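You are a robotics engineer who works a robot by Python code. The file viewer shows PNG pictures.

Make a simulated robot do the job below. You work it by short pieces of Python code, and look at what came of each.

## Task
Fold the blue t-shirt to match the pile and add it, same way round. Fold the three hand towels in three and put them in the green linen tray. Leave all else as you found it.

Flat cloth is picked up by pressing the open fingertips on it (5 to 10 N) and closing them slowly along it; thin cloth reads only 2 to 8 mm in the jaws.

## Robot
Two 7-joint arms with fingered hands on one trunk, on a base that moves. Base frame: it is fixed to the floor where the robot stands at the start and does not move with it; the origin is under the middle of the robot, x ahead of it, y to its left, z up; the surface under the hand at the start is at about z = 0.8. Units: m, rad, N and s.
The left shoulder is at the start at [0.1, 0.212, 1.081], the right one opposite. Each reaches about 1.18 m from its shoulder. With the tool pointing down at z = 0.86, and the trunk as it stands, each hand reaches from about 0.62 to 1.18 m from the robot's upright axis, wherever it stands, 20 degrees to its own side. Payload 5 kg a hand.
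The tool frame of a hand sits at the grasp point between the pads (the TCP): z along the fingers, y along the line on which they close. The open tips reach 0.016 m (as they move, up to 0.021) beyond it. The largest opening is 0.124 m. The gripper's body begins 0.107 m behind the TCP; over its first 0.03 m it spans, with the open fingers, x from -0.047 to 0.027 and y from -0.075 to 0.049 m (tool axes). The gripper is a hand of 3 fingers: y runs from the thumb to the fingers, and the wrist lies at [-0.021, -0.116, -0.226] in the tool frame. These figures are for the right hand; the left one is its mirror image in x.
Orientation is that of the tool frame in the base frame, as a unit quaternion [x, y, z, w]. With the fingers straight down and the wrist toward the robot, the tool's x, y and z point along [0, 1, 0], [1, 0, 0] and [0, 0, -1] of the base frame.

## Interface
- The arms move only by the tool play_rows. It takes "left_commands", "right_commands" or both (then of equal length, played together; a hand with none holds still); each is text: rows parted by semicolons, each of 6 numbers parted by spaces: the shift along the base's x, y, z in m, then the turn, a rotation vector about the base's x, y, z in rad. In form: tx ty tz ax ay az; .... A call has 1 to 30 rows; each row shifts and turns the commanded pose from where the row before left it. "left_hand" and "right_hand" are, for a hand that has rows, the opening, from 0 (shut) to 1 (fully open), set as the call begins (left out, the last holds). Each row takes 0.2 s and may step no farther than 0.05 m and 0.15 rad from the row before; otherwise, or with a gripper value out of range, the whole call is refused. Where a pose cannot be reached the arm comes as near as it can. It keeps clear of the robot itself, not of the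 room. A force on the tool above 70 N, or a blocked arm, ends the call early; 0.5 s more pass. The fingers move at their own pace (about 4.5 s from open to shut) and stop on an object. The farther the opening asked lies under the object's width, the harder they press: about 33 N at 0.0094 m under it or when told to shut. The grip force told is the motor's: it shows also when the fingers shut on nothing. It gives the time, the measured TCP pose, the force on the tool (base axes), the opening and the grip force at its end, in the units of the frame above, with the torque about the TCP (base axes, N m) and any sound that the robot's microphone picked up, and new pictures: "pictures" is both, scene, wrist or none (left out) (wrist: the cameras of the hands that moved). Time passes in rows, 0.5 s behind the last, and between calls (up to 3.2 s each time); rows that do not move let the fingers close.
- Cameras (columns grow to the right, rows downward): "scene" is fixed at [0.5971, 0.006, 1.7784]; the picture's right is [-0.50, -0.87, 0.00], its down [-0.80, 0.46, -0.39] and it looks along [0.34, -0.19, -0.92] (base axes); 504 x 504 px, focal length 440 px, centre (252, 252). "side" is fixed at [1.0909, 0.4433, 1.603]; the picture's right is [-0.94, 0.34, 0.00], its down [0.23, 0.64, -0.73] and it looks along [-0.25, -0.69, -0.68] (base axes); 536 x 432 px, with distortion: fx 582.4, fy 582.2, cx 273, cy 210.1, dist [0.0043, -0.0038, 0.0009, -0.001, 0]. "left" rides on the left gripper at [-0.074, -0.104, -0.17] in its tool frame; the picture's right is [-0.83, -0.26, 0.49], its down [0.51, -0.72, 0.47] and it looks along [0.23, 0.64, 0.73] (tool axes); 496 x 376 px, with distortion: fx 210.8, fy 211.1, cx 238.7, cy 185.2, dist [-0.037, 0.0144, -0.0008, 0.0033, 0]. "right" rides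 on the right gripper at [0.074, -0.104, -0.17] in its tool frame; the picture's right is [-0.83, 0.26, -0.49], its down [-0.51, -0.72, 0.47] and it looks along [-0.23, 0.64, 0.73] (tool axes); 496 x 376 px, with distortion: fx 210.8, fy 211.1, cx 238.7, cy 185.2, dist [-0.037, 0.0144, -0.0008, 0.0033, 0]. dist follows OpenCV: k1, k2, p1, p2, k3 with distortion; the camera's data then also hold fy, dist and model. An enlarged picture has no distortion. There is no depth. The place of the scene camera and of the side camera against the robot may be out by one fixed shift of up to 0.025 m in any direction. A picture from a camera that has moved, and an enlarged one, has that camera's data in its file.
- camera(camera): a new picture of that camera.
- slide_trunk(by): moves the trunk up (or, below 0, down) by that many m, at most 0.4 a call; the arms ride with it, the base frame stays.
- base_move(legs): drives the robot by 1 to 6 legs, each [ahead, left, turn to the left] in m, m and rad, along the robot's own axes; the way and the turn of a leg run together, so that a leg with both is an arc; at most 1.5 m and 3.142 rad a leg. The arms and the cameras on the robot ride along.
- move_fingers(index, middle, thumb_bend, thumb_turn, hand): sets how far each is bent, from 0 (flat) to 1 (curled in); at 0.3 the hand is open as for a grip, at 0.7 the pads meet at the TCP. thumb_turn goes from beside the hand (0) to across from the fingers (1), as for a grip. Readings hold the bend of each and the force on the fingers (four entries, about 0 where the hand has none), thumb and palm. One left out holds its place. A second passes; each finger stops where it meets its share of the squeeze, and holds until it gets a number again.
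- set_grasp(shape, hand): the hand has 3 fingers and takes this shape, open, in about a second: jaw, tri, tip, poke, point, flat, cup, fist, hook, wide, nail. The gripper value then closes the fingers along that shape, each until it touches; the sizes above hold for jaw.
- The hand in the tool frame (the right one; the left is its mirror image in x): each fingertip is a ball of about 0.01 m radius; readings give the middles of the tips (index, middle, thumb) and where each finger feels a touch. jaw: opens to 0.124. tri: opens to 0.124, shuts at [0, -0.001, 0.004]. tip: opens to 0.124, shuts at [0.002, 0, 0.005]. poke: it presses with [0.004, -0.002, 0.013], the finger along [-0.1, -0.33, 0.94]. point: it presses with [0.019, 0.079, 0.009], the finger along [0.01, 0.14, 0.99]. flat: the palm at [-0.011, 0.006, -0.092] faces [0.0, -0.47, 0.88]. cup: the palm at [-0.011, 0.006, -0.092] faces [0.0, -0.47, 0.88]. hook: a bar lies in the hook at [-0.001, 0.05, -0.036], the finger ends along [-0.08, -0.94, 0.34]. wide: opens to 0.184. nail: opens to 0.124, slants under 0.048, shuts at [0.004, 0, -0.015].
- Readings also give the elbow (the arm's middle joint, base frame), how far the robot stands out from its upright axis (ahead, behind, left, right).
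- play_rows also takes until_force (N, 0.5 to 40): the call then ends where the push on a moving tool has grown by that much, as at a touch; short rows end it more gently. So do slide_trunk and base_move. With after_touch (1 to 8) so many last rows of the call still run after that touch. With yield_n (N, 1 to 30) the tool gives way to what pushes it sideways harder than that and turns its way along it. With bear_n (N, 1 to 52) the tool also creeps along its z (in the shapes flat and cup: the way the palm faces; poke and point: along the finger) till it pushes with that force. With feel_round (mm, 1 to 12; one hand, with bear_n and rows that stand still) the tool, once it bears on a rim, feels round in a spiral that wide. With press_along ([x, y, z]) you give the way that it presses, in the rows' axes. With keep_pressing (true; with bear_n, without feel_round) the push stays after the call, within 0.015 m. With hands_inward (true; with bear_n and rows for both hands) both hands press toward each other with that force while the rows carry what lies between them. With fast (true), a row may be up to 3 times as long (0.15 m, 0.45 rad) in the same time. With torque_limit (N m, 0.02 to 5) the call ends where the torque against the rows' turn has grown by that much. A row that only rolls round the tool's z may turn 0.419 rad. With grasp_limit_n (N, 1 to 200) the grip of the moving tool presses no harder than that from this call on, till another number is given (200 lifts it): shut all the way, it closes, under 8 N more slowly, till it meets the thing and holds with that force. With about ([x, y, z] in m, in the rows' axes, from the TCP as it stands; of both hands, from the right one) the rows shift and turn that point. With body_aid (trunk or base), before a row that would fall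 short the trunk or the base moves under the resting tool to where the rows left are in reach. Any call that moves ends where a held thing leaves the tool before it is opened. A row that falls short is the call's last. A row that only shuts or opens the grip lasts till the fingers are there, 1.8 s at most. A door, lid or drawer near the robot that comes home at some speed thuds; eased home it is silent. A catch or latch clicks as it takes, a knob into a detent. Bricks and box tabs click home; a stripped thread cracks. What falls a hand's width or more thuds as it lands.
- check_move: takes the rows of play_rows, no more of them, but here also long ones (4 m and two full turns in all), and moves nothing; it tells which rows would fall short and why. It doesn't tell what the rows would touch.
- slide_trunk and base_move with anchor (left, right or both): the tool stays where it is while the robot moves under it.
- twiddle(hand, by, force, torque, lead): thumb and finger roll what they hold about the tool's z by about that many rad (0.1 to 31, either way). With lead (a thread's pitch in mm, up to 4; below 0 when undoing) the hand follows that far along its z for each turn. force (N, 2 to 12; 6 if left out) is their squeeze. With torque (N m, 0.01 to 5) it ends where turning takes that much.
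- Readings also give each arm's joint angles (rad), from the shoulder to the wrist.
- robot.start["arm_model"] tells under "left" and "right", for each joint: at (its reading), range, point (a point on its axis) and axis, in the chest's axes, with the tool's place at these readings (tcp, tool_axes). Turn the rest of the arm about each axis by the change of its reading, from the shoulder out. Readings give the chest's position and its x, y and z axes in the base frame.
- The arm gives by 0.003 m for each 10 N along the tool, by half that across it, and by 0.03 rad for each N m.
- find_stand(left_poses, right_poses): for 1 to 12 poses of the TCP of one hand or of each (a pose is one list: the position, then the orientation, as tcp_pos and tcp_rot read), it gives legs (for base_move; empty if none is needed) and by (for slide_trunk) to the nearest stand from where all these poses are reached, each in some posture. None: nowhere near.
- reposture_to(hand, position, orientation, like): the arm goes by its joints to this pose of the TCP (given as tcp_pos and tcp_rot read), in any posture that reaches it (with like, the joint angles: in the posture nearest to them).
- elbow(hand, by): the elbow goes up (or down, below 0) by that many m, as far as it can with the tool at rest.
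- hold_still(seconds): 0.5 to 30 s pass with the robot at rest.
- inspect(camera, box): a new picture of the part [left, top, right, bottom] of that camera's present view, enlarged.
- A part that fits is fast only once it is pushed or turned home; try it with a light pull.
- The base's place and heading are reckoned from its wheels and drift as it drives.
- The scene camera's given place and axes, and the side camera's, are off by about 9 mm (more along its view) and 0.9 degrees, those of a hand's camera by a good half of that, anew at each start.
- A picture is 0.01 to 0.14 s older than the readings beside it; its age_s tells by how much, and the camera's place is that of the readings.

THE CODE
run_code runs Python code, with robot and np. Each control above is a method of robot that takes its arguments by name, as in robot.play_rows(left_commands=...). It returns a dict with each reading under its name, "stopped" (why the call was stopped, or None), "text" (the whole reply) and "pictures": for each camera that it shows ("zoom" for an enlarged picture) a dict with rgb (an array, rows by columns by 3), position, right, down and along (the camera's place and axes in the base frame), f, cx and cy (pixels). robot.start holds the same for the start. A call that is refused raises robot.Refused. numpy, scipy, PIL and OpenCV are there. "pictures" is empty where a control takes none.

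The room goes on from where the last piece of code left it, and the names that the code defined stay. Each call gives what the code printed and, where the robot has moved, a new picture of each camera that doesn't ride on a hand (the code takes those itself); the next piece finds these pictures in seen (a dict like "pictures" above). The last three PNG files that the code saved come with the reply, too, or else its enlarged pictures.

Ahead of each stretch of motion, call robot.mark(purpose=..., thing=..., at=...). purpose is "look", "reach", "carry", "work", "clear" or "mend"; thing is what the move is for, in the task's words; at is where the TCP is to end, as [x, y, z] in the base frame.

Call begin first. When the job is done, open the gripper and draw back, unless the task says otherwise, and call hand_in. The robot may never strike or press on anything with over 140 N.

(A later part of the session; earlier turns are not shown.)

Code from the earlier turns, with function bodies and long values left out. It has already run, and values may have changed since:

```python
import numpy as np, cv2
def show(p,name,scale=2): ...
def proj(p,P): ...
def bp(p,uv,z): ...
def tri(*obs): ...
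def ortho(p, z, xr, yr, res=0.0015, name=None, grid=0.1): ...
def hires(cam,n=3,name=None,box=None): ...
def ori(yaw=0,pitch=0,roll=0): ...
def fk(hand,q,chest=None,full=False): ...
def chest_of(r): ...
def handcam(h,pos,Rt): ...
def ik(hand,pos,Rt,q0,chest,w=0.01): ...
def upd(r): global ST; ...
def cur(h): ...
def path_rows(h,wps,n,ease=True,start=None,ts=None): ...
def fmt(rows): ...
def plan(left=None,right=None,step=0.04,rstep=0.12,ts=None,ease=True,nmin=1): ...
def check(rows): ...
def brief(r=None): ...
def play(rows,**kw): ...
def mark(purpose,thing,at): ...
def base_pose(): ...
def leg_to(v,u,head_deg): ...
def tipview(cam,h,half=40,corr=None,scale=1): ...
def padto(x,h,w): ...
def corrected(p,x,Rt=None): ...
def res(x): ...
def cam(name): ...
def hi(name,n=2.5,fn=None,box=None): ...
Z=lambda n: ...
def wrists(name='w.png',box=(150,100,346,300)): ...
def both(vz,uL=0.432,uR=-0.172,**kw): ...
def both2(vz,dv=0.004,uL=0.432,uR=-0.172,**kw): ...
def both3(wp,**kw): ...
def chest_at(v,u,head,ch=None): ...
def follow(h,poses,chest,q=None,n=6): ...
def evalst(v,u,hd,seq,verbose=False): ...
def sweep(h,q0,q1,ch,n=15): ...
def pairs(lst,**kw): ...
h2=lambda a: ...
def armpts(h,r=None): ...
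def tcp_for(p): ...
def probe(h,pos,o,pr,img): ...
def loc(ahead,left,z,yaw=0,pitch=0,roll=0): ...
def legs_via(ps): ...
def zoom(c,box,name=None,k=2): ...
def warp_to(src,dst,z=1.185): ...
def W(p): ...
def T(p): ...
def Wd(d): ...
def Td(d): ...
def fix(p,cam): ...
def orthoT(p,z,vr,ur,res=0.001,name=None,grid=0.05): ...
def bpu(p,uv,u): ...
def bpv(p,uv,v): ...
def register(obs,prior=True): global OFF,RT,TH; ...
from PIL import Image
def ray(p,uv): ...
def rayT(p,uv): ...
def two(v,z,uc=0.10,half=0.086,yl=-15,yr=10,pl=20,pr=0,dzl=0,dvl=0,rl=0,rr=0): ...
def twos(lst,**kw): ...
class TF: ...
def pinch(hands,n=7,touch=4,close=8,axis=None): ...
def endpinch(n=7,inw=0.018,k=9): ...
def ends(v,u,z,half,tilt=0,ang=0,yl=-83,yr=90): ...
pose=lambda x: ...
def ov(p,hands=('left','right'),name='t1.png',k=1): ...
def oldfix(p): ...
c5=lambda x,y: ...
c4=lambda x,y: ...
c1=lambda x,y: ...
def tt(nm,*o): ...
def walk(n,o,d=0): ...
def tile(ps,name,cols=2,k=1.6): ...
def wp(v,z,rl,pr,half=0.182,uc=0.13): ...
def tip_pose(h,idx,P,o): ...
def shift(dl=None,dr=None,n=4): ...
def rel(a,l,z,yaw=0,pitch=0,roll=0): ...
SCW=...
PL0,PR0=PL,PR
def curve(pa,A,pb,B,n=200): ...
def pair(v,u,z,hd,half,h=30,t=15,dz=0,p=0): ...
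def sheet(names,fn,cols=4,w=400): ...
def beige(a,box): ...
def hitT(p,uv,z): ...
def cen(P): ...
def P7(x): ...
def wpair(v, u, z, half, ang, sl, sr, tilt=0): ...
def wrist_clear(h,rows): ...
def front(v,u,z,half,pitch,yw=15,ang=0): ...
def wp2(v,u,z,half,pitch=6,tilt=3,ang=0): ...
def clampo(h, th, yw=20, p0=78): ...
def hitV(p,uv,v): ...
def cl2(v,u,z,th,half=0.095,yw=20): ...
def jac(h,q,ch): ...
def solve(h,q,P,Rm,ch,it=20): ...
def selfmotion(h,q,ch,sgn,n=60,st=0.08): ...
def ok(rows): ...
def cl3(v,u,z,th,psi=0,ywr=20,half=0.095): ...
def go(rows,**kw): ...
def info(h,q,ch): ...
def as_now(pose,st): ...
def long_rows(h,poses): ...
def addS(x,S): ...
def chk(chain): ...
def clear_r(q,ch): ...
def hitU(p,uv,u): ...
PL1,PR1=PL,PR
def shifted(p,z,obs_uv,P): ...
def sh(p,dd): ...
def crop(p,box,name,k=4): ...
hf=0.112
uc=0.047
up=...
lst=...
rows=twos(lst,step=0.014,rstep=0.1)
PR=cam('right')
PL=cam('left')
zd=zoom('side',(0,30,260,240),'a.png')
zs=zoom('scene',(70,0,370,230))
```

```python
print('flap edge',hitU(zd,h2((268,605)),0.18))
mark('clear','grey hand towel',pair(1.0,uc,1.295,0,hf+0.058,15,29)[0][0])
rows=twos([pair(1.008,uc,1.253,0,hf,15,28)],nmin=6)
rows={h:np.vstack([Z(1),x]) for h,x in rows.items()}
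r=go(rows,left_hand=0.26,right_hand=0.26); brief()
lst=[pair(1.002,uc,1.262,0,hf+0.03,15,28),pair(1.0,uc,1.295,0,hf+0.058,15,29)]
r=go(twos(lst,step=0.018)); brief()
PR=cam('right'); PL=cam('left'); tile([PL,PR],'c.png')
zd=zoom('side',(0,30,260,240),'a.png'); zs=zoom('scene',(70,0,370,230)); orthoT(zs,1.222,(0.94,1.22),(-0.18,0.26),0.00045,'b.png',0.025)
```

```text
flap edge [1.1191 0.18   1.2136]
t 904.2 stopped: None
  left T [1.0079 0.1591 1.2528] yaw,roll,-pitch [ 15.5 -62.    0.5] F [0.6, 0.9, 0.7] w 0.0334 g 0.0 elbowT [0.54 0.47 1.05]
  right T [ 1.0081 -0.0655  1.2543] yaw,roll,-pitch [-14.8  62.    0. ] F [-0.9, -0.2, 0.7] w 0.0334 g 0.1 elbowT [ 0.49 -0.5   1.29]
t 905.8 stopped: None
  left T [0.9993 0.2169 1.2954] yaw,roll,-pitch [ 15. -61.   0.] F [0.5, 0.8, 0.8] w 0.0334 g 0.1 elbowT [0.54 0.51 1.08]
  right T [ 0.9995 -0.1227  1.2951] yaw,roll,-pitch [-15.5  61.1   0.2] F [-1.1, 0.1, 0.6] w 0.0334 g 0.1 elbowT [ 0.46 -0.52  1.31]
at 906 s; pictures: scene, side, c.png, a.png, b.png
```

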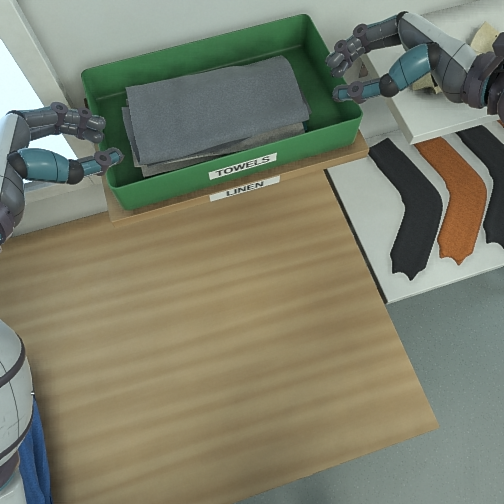

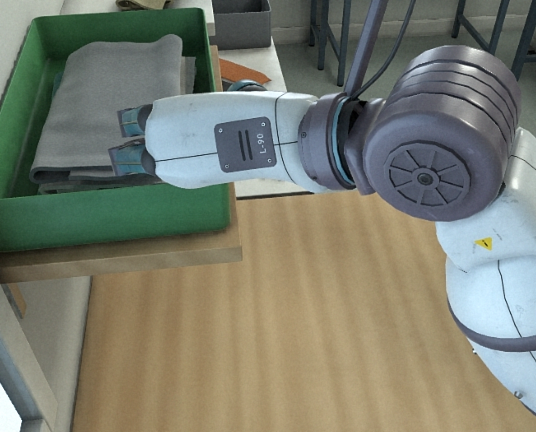

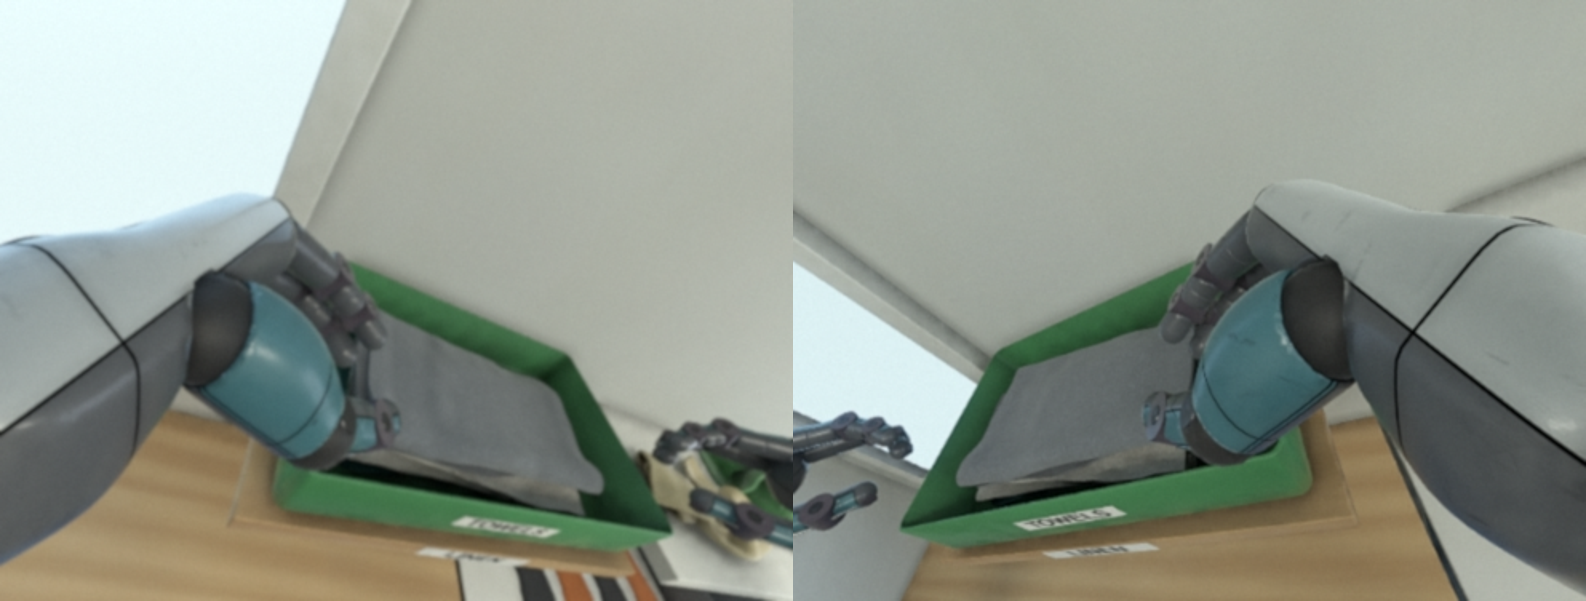

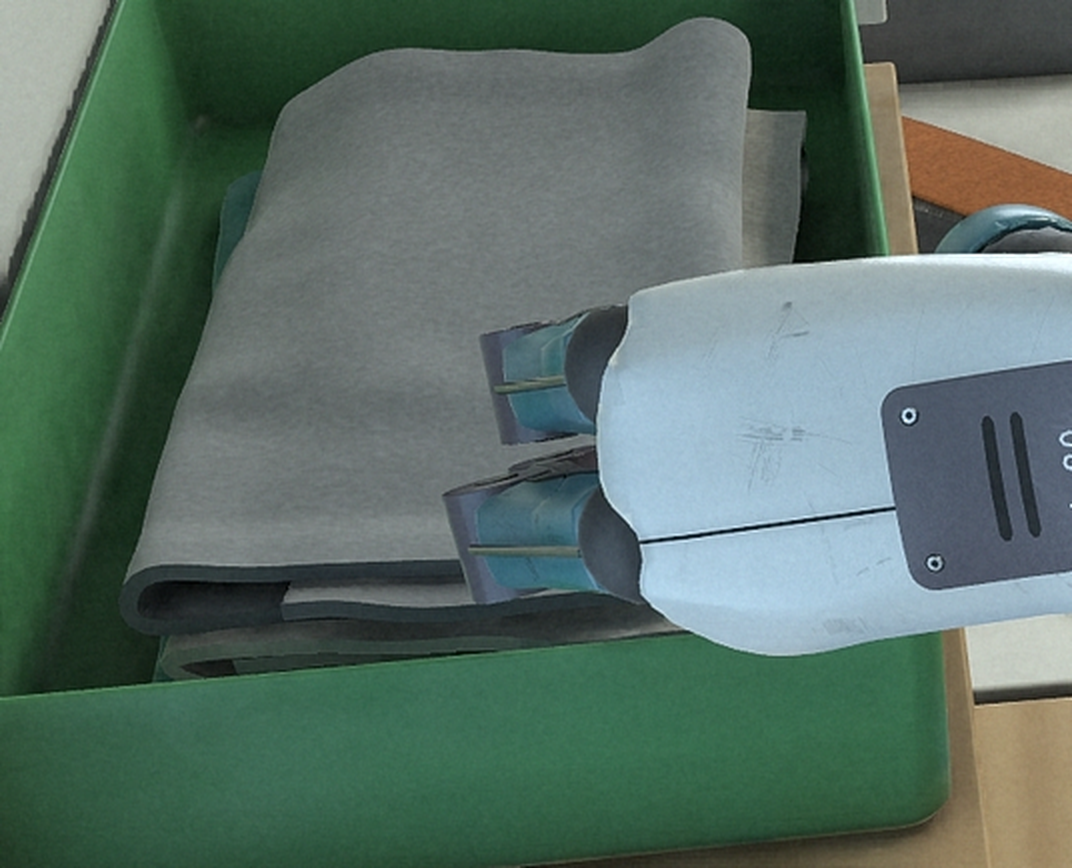

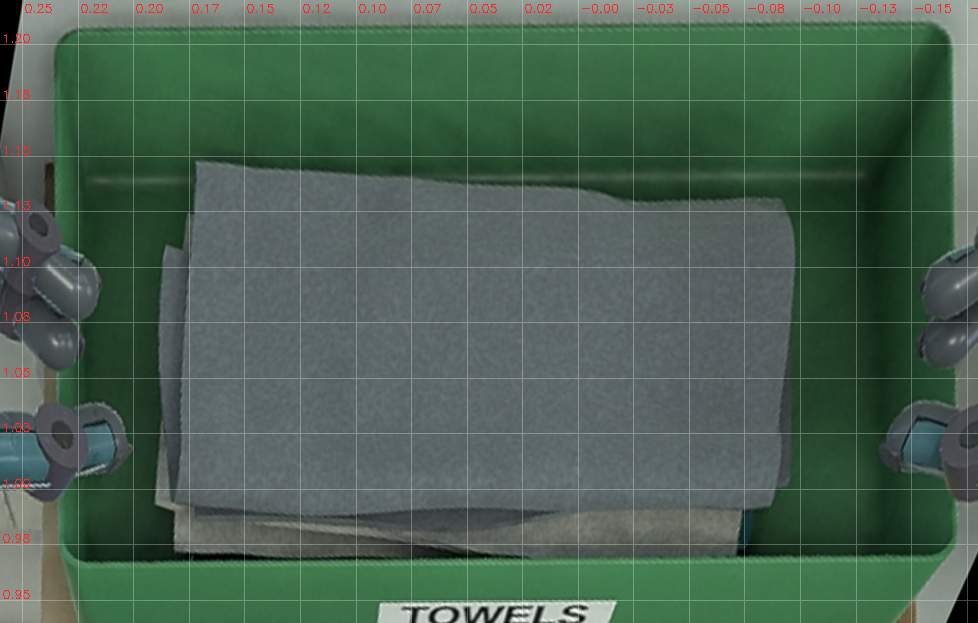

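```python
lst=[pair(0.95,uc,1.32,0,0.195,16,29),pair(0.80,uc+0.01,1.33,0,0.225,24,30)]
rows=twos(lst,step=0.035,rstep=0.1); print(len(rows['left']))
mark('clear','grey hand towel',lst[-1][0][0])
r=go(rows,left_hand=0.7,right_hand=0.7); brief(); print(armpts('left'),armpts('right'))
SC=hi('scene',2.0); show(SC,'a.png',1)
zd=zoom('side',(0,10,260,240),'b.png')
PR=cam('right'); PL=cam('left'); tile([PL,PR],'c.png')
```

```text
9
t 908.1 stopped: None
  left T [0.8007 0.2813 1.329 ] yaw,roll,-pitch [ 23.5 -60.   -0.6] F [0.1, 0.5, 1.0] w 0.0855 g 0.1 elbowT [0.44 0.61 1.06]
  right T [ 0.8005 -0.168   1.3289] yaw,roll,-pitch [-23.5  60.   -0.2] F [-1.0, 0.3, 0.5] w 0.0847 g 0.1 elbowT [ 0.3  -0.6   1.31]
{'elbow': array([0.44 , 0.61 , 1.059]), 'bulge': array([0.546, 0.493, 1.284]), 'wrist': array([0.611, 0.422, 1.423])} {'elbow': array([ 0.296, -0.599,  1.308]), 'bulge': array([ 0.492, -0.42 ,  1.379]), 'wrist': array([ 0.612, -0.31 ,  1.423])}
at 908 s; pictures: scene, side, a.png, b.png, c.png
```

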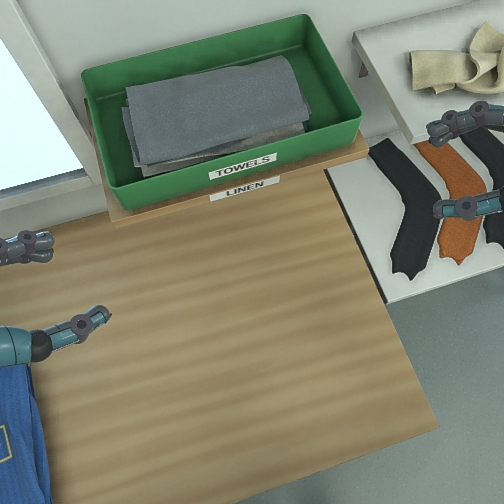

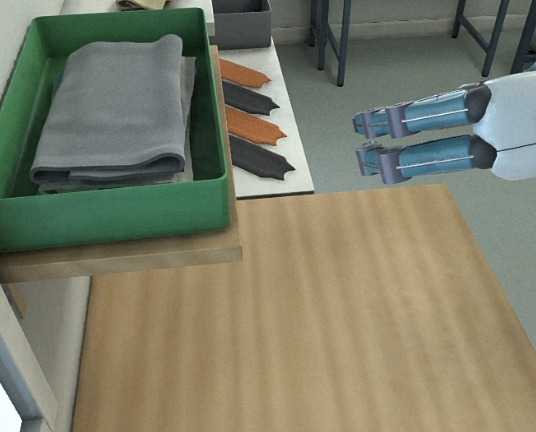

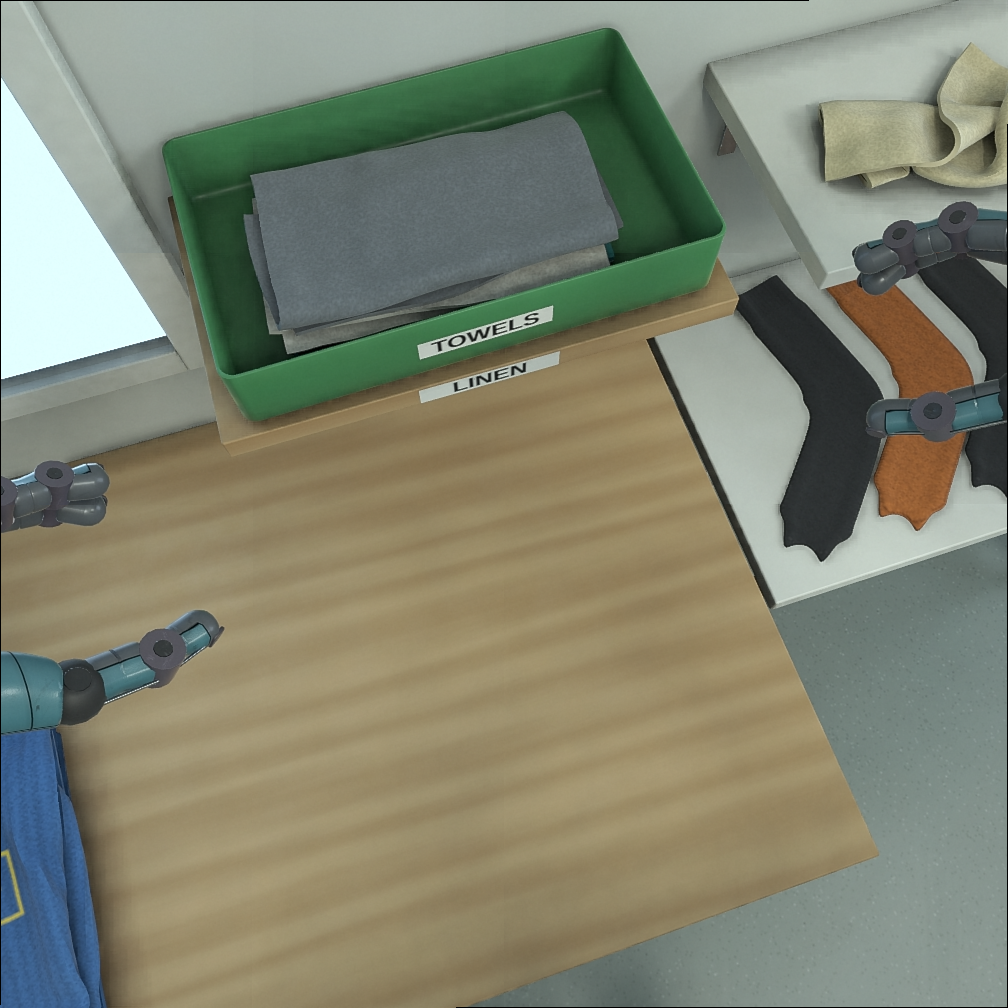

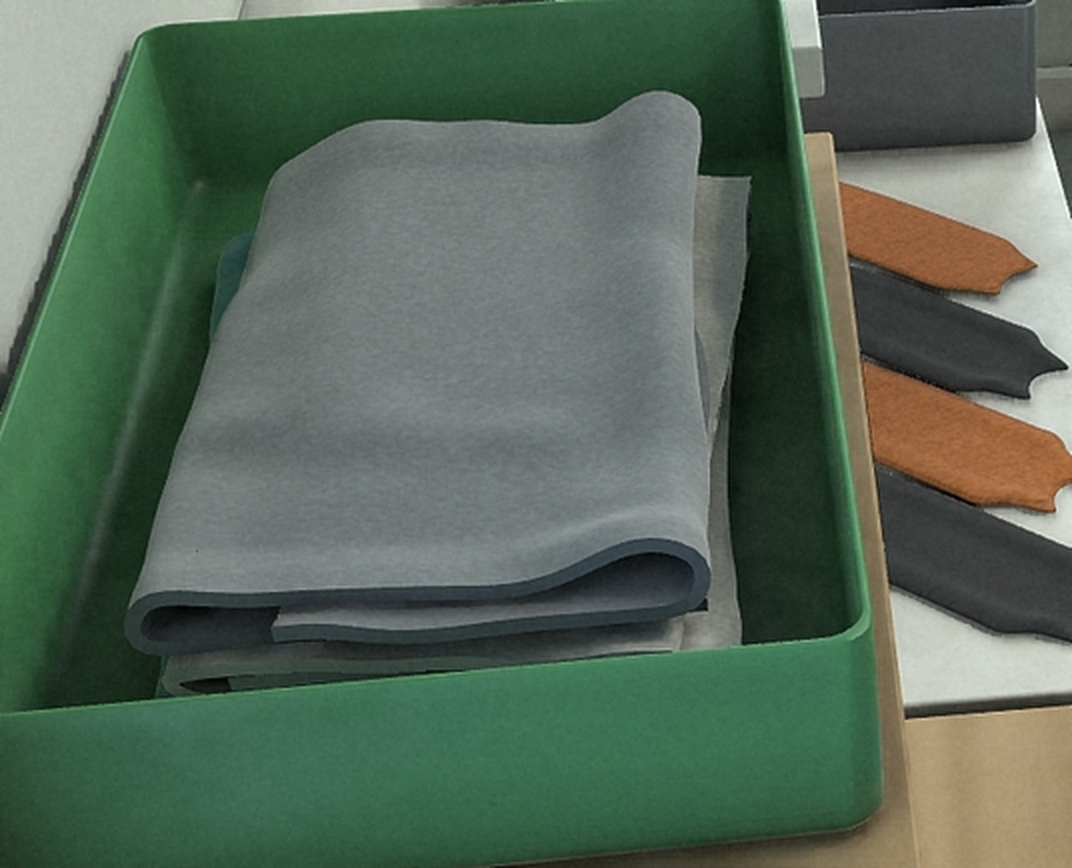

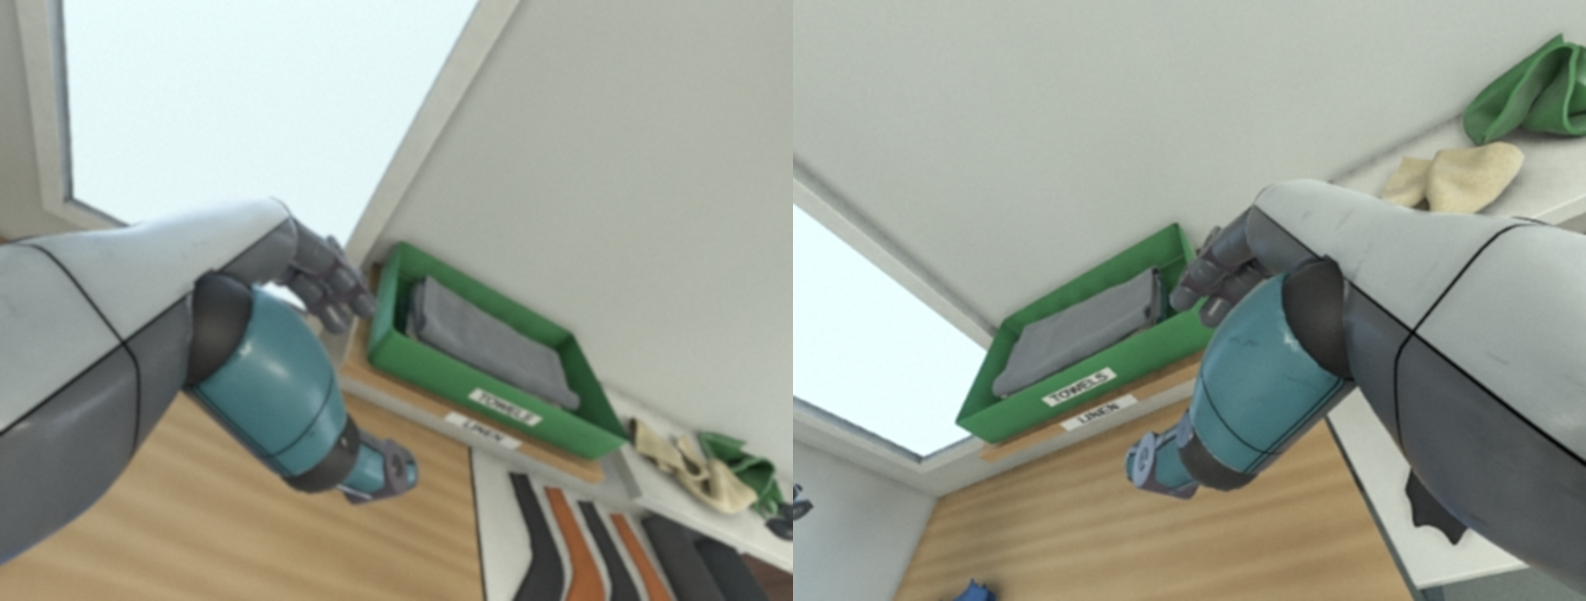

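```python
zs=zoom('scene',(70,0,370,230))
a=tt('far L',(SC,(251,176)),(zd,h2((135,600))))
b=tt('near L',(SC,(281,330)),(zd,h2((708,580))))
c=tt('near R',(SC,(618,236)),(zd,h2((697,110))))
d=tt('far R',(SC,(563,111)),(zd,h2((275,172))))
print('width',np.linalg.norm((a-b)[:2]).round(3),np.linalg.norm((c-d)[:2]).round(3),'length',np.linalg.norm((b-c)[:2]).round(3))
x=np.hstack([SCW['rgb'][690:1008,0:160],SC['rgb'][690:1008,0:160]]); Image.fromarray(x).resize((960,954),Image.BICUBIC).save('a.png')
orthoT(PR0,0.885,(0.45,1.02),(0.42,0.98),0.0007,'b.png',0.05)
orthoT(PR1,0.885,(0.45,1.02),(0.42,0.98),0.0007,'c.png',0.05)
```

```text
far L [1.1504 0.1715 1.2188] [0.0009, 0.0009]
near L [0.9993 0.181  1.217 ] [0.0017, 0.0017]
near R [ 0.9958 -0.0881  1.2211] [0.0012, 0.0012]
far R [ 1.1492 -0.099   1.2022] [0.0001, 0.0001]
width 0.151 0.154 length 0.269
at 908 s; pictures: a.png, b.png, c.png
```

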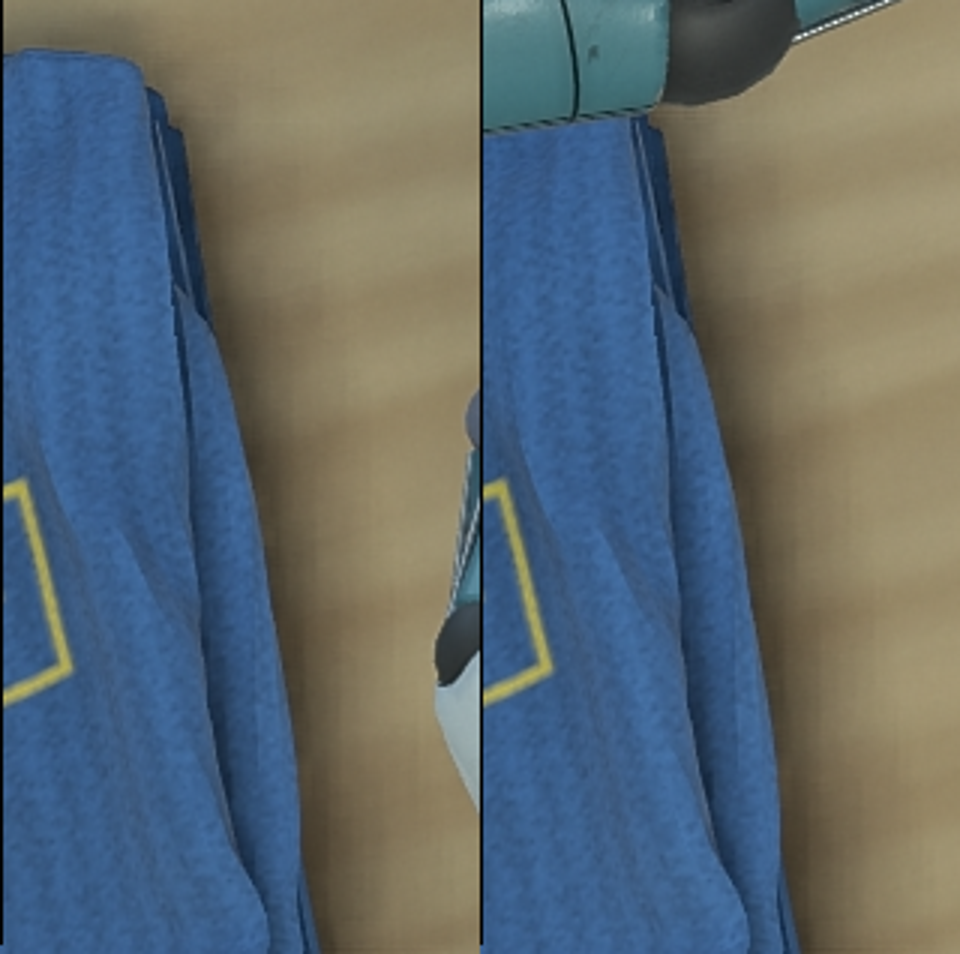

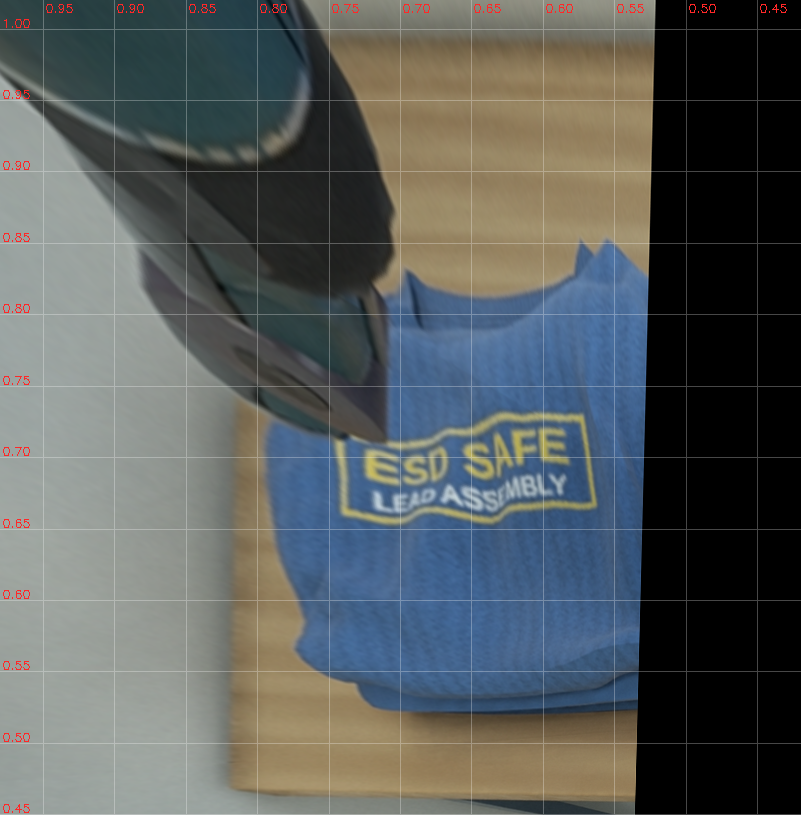

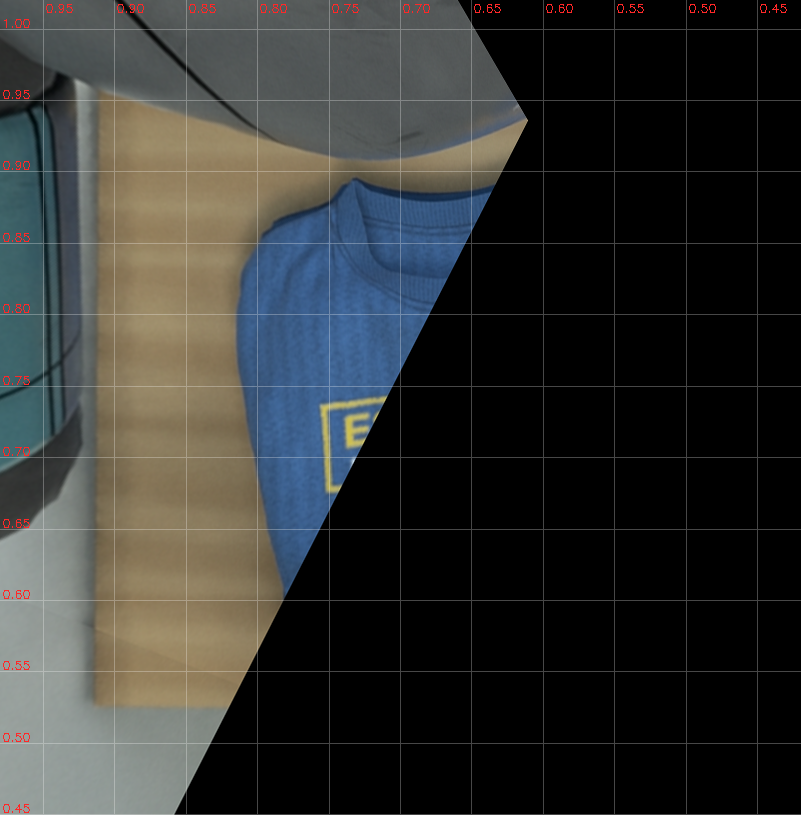

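Request:
hand_in()

```text
Handed in.
```

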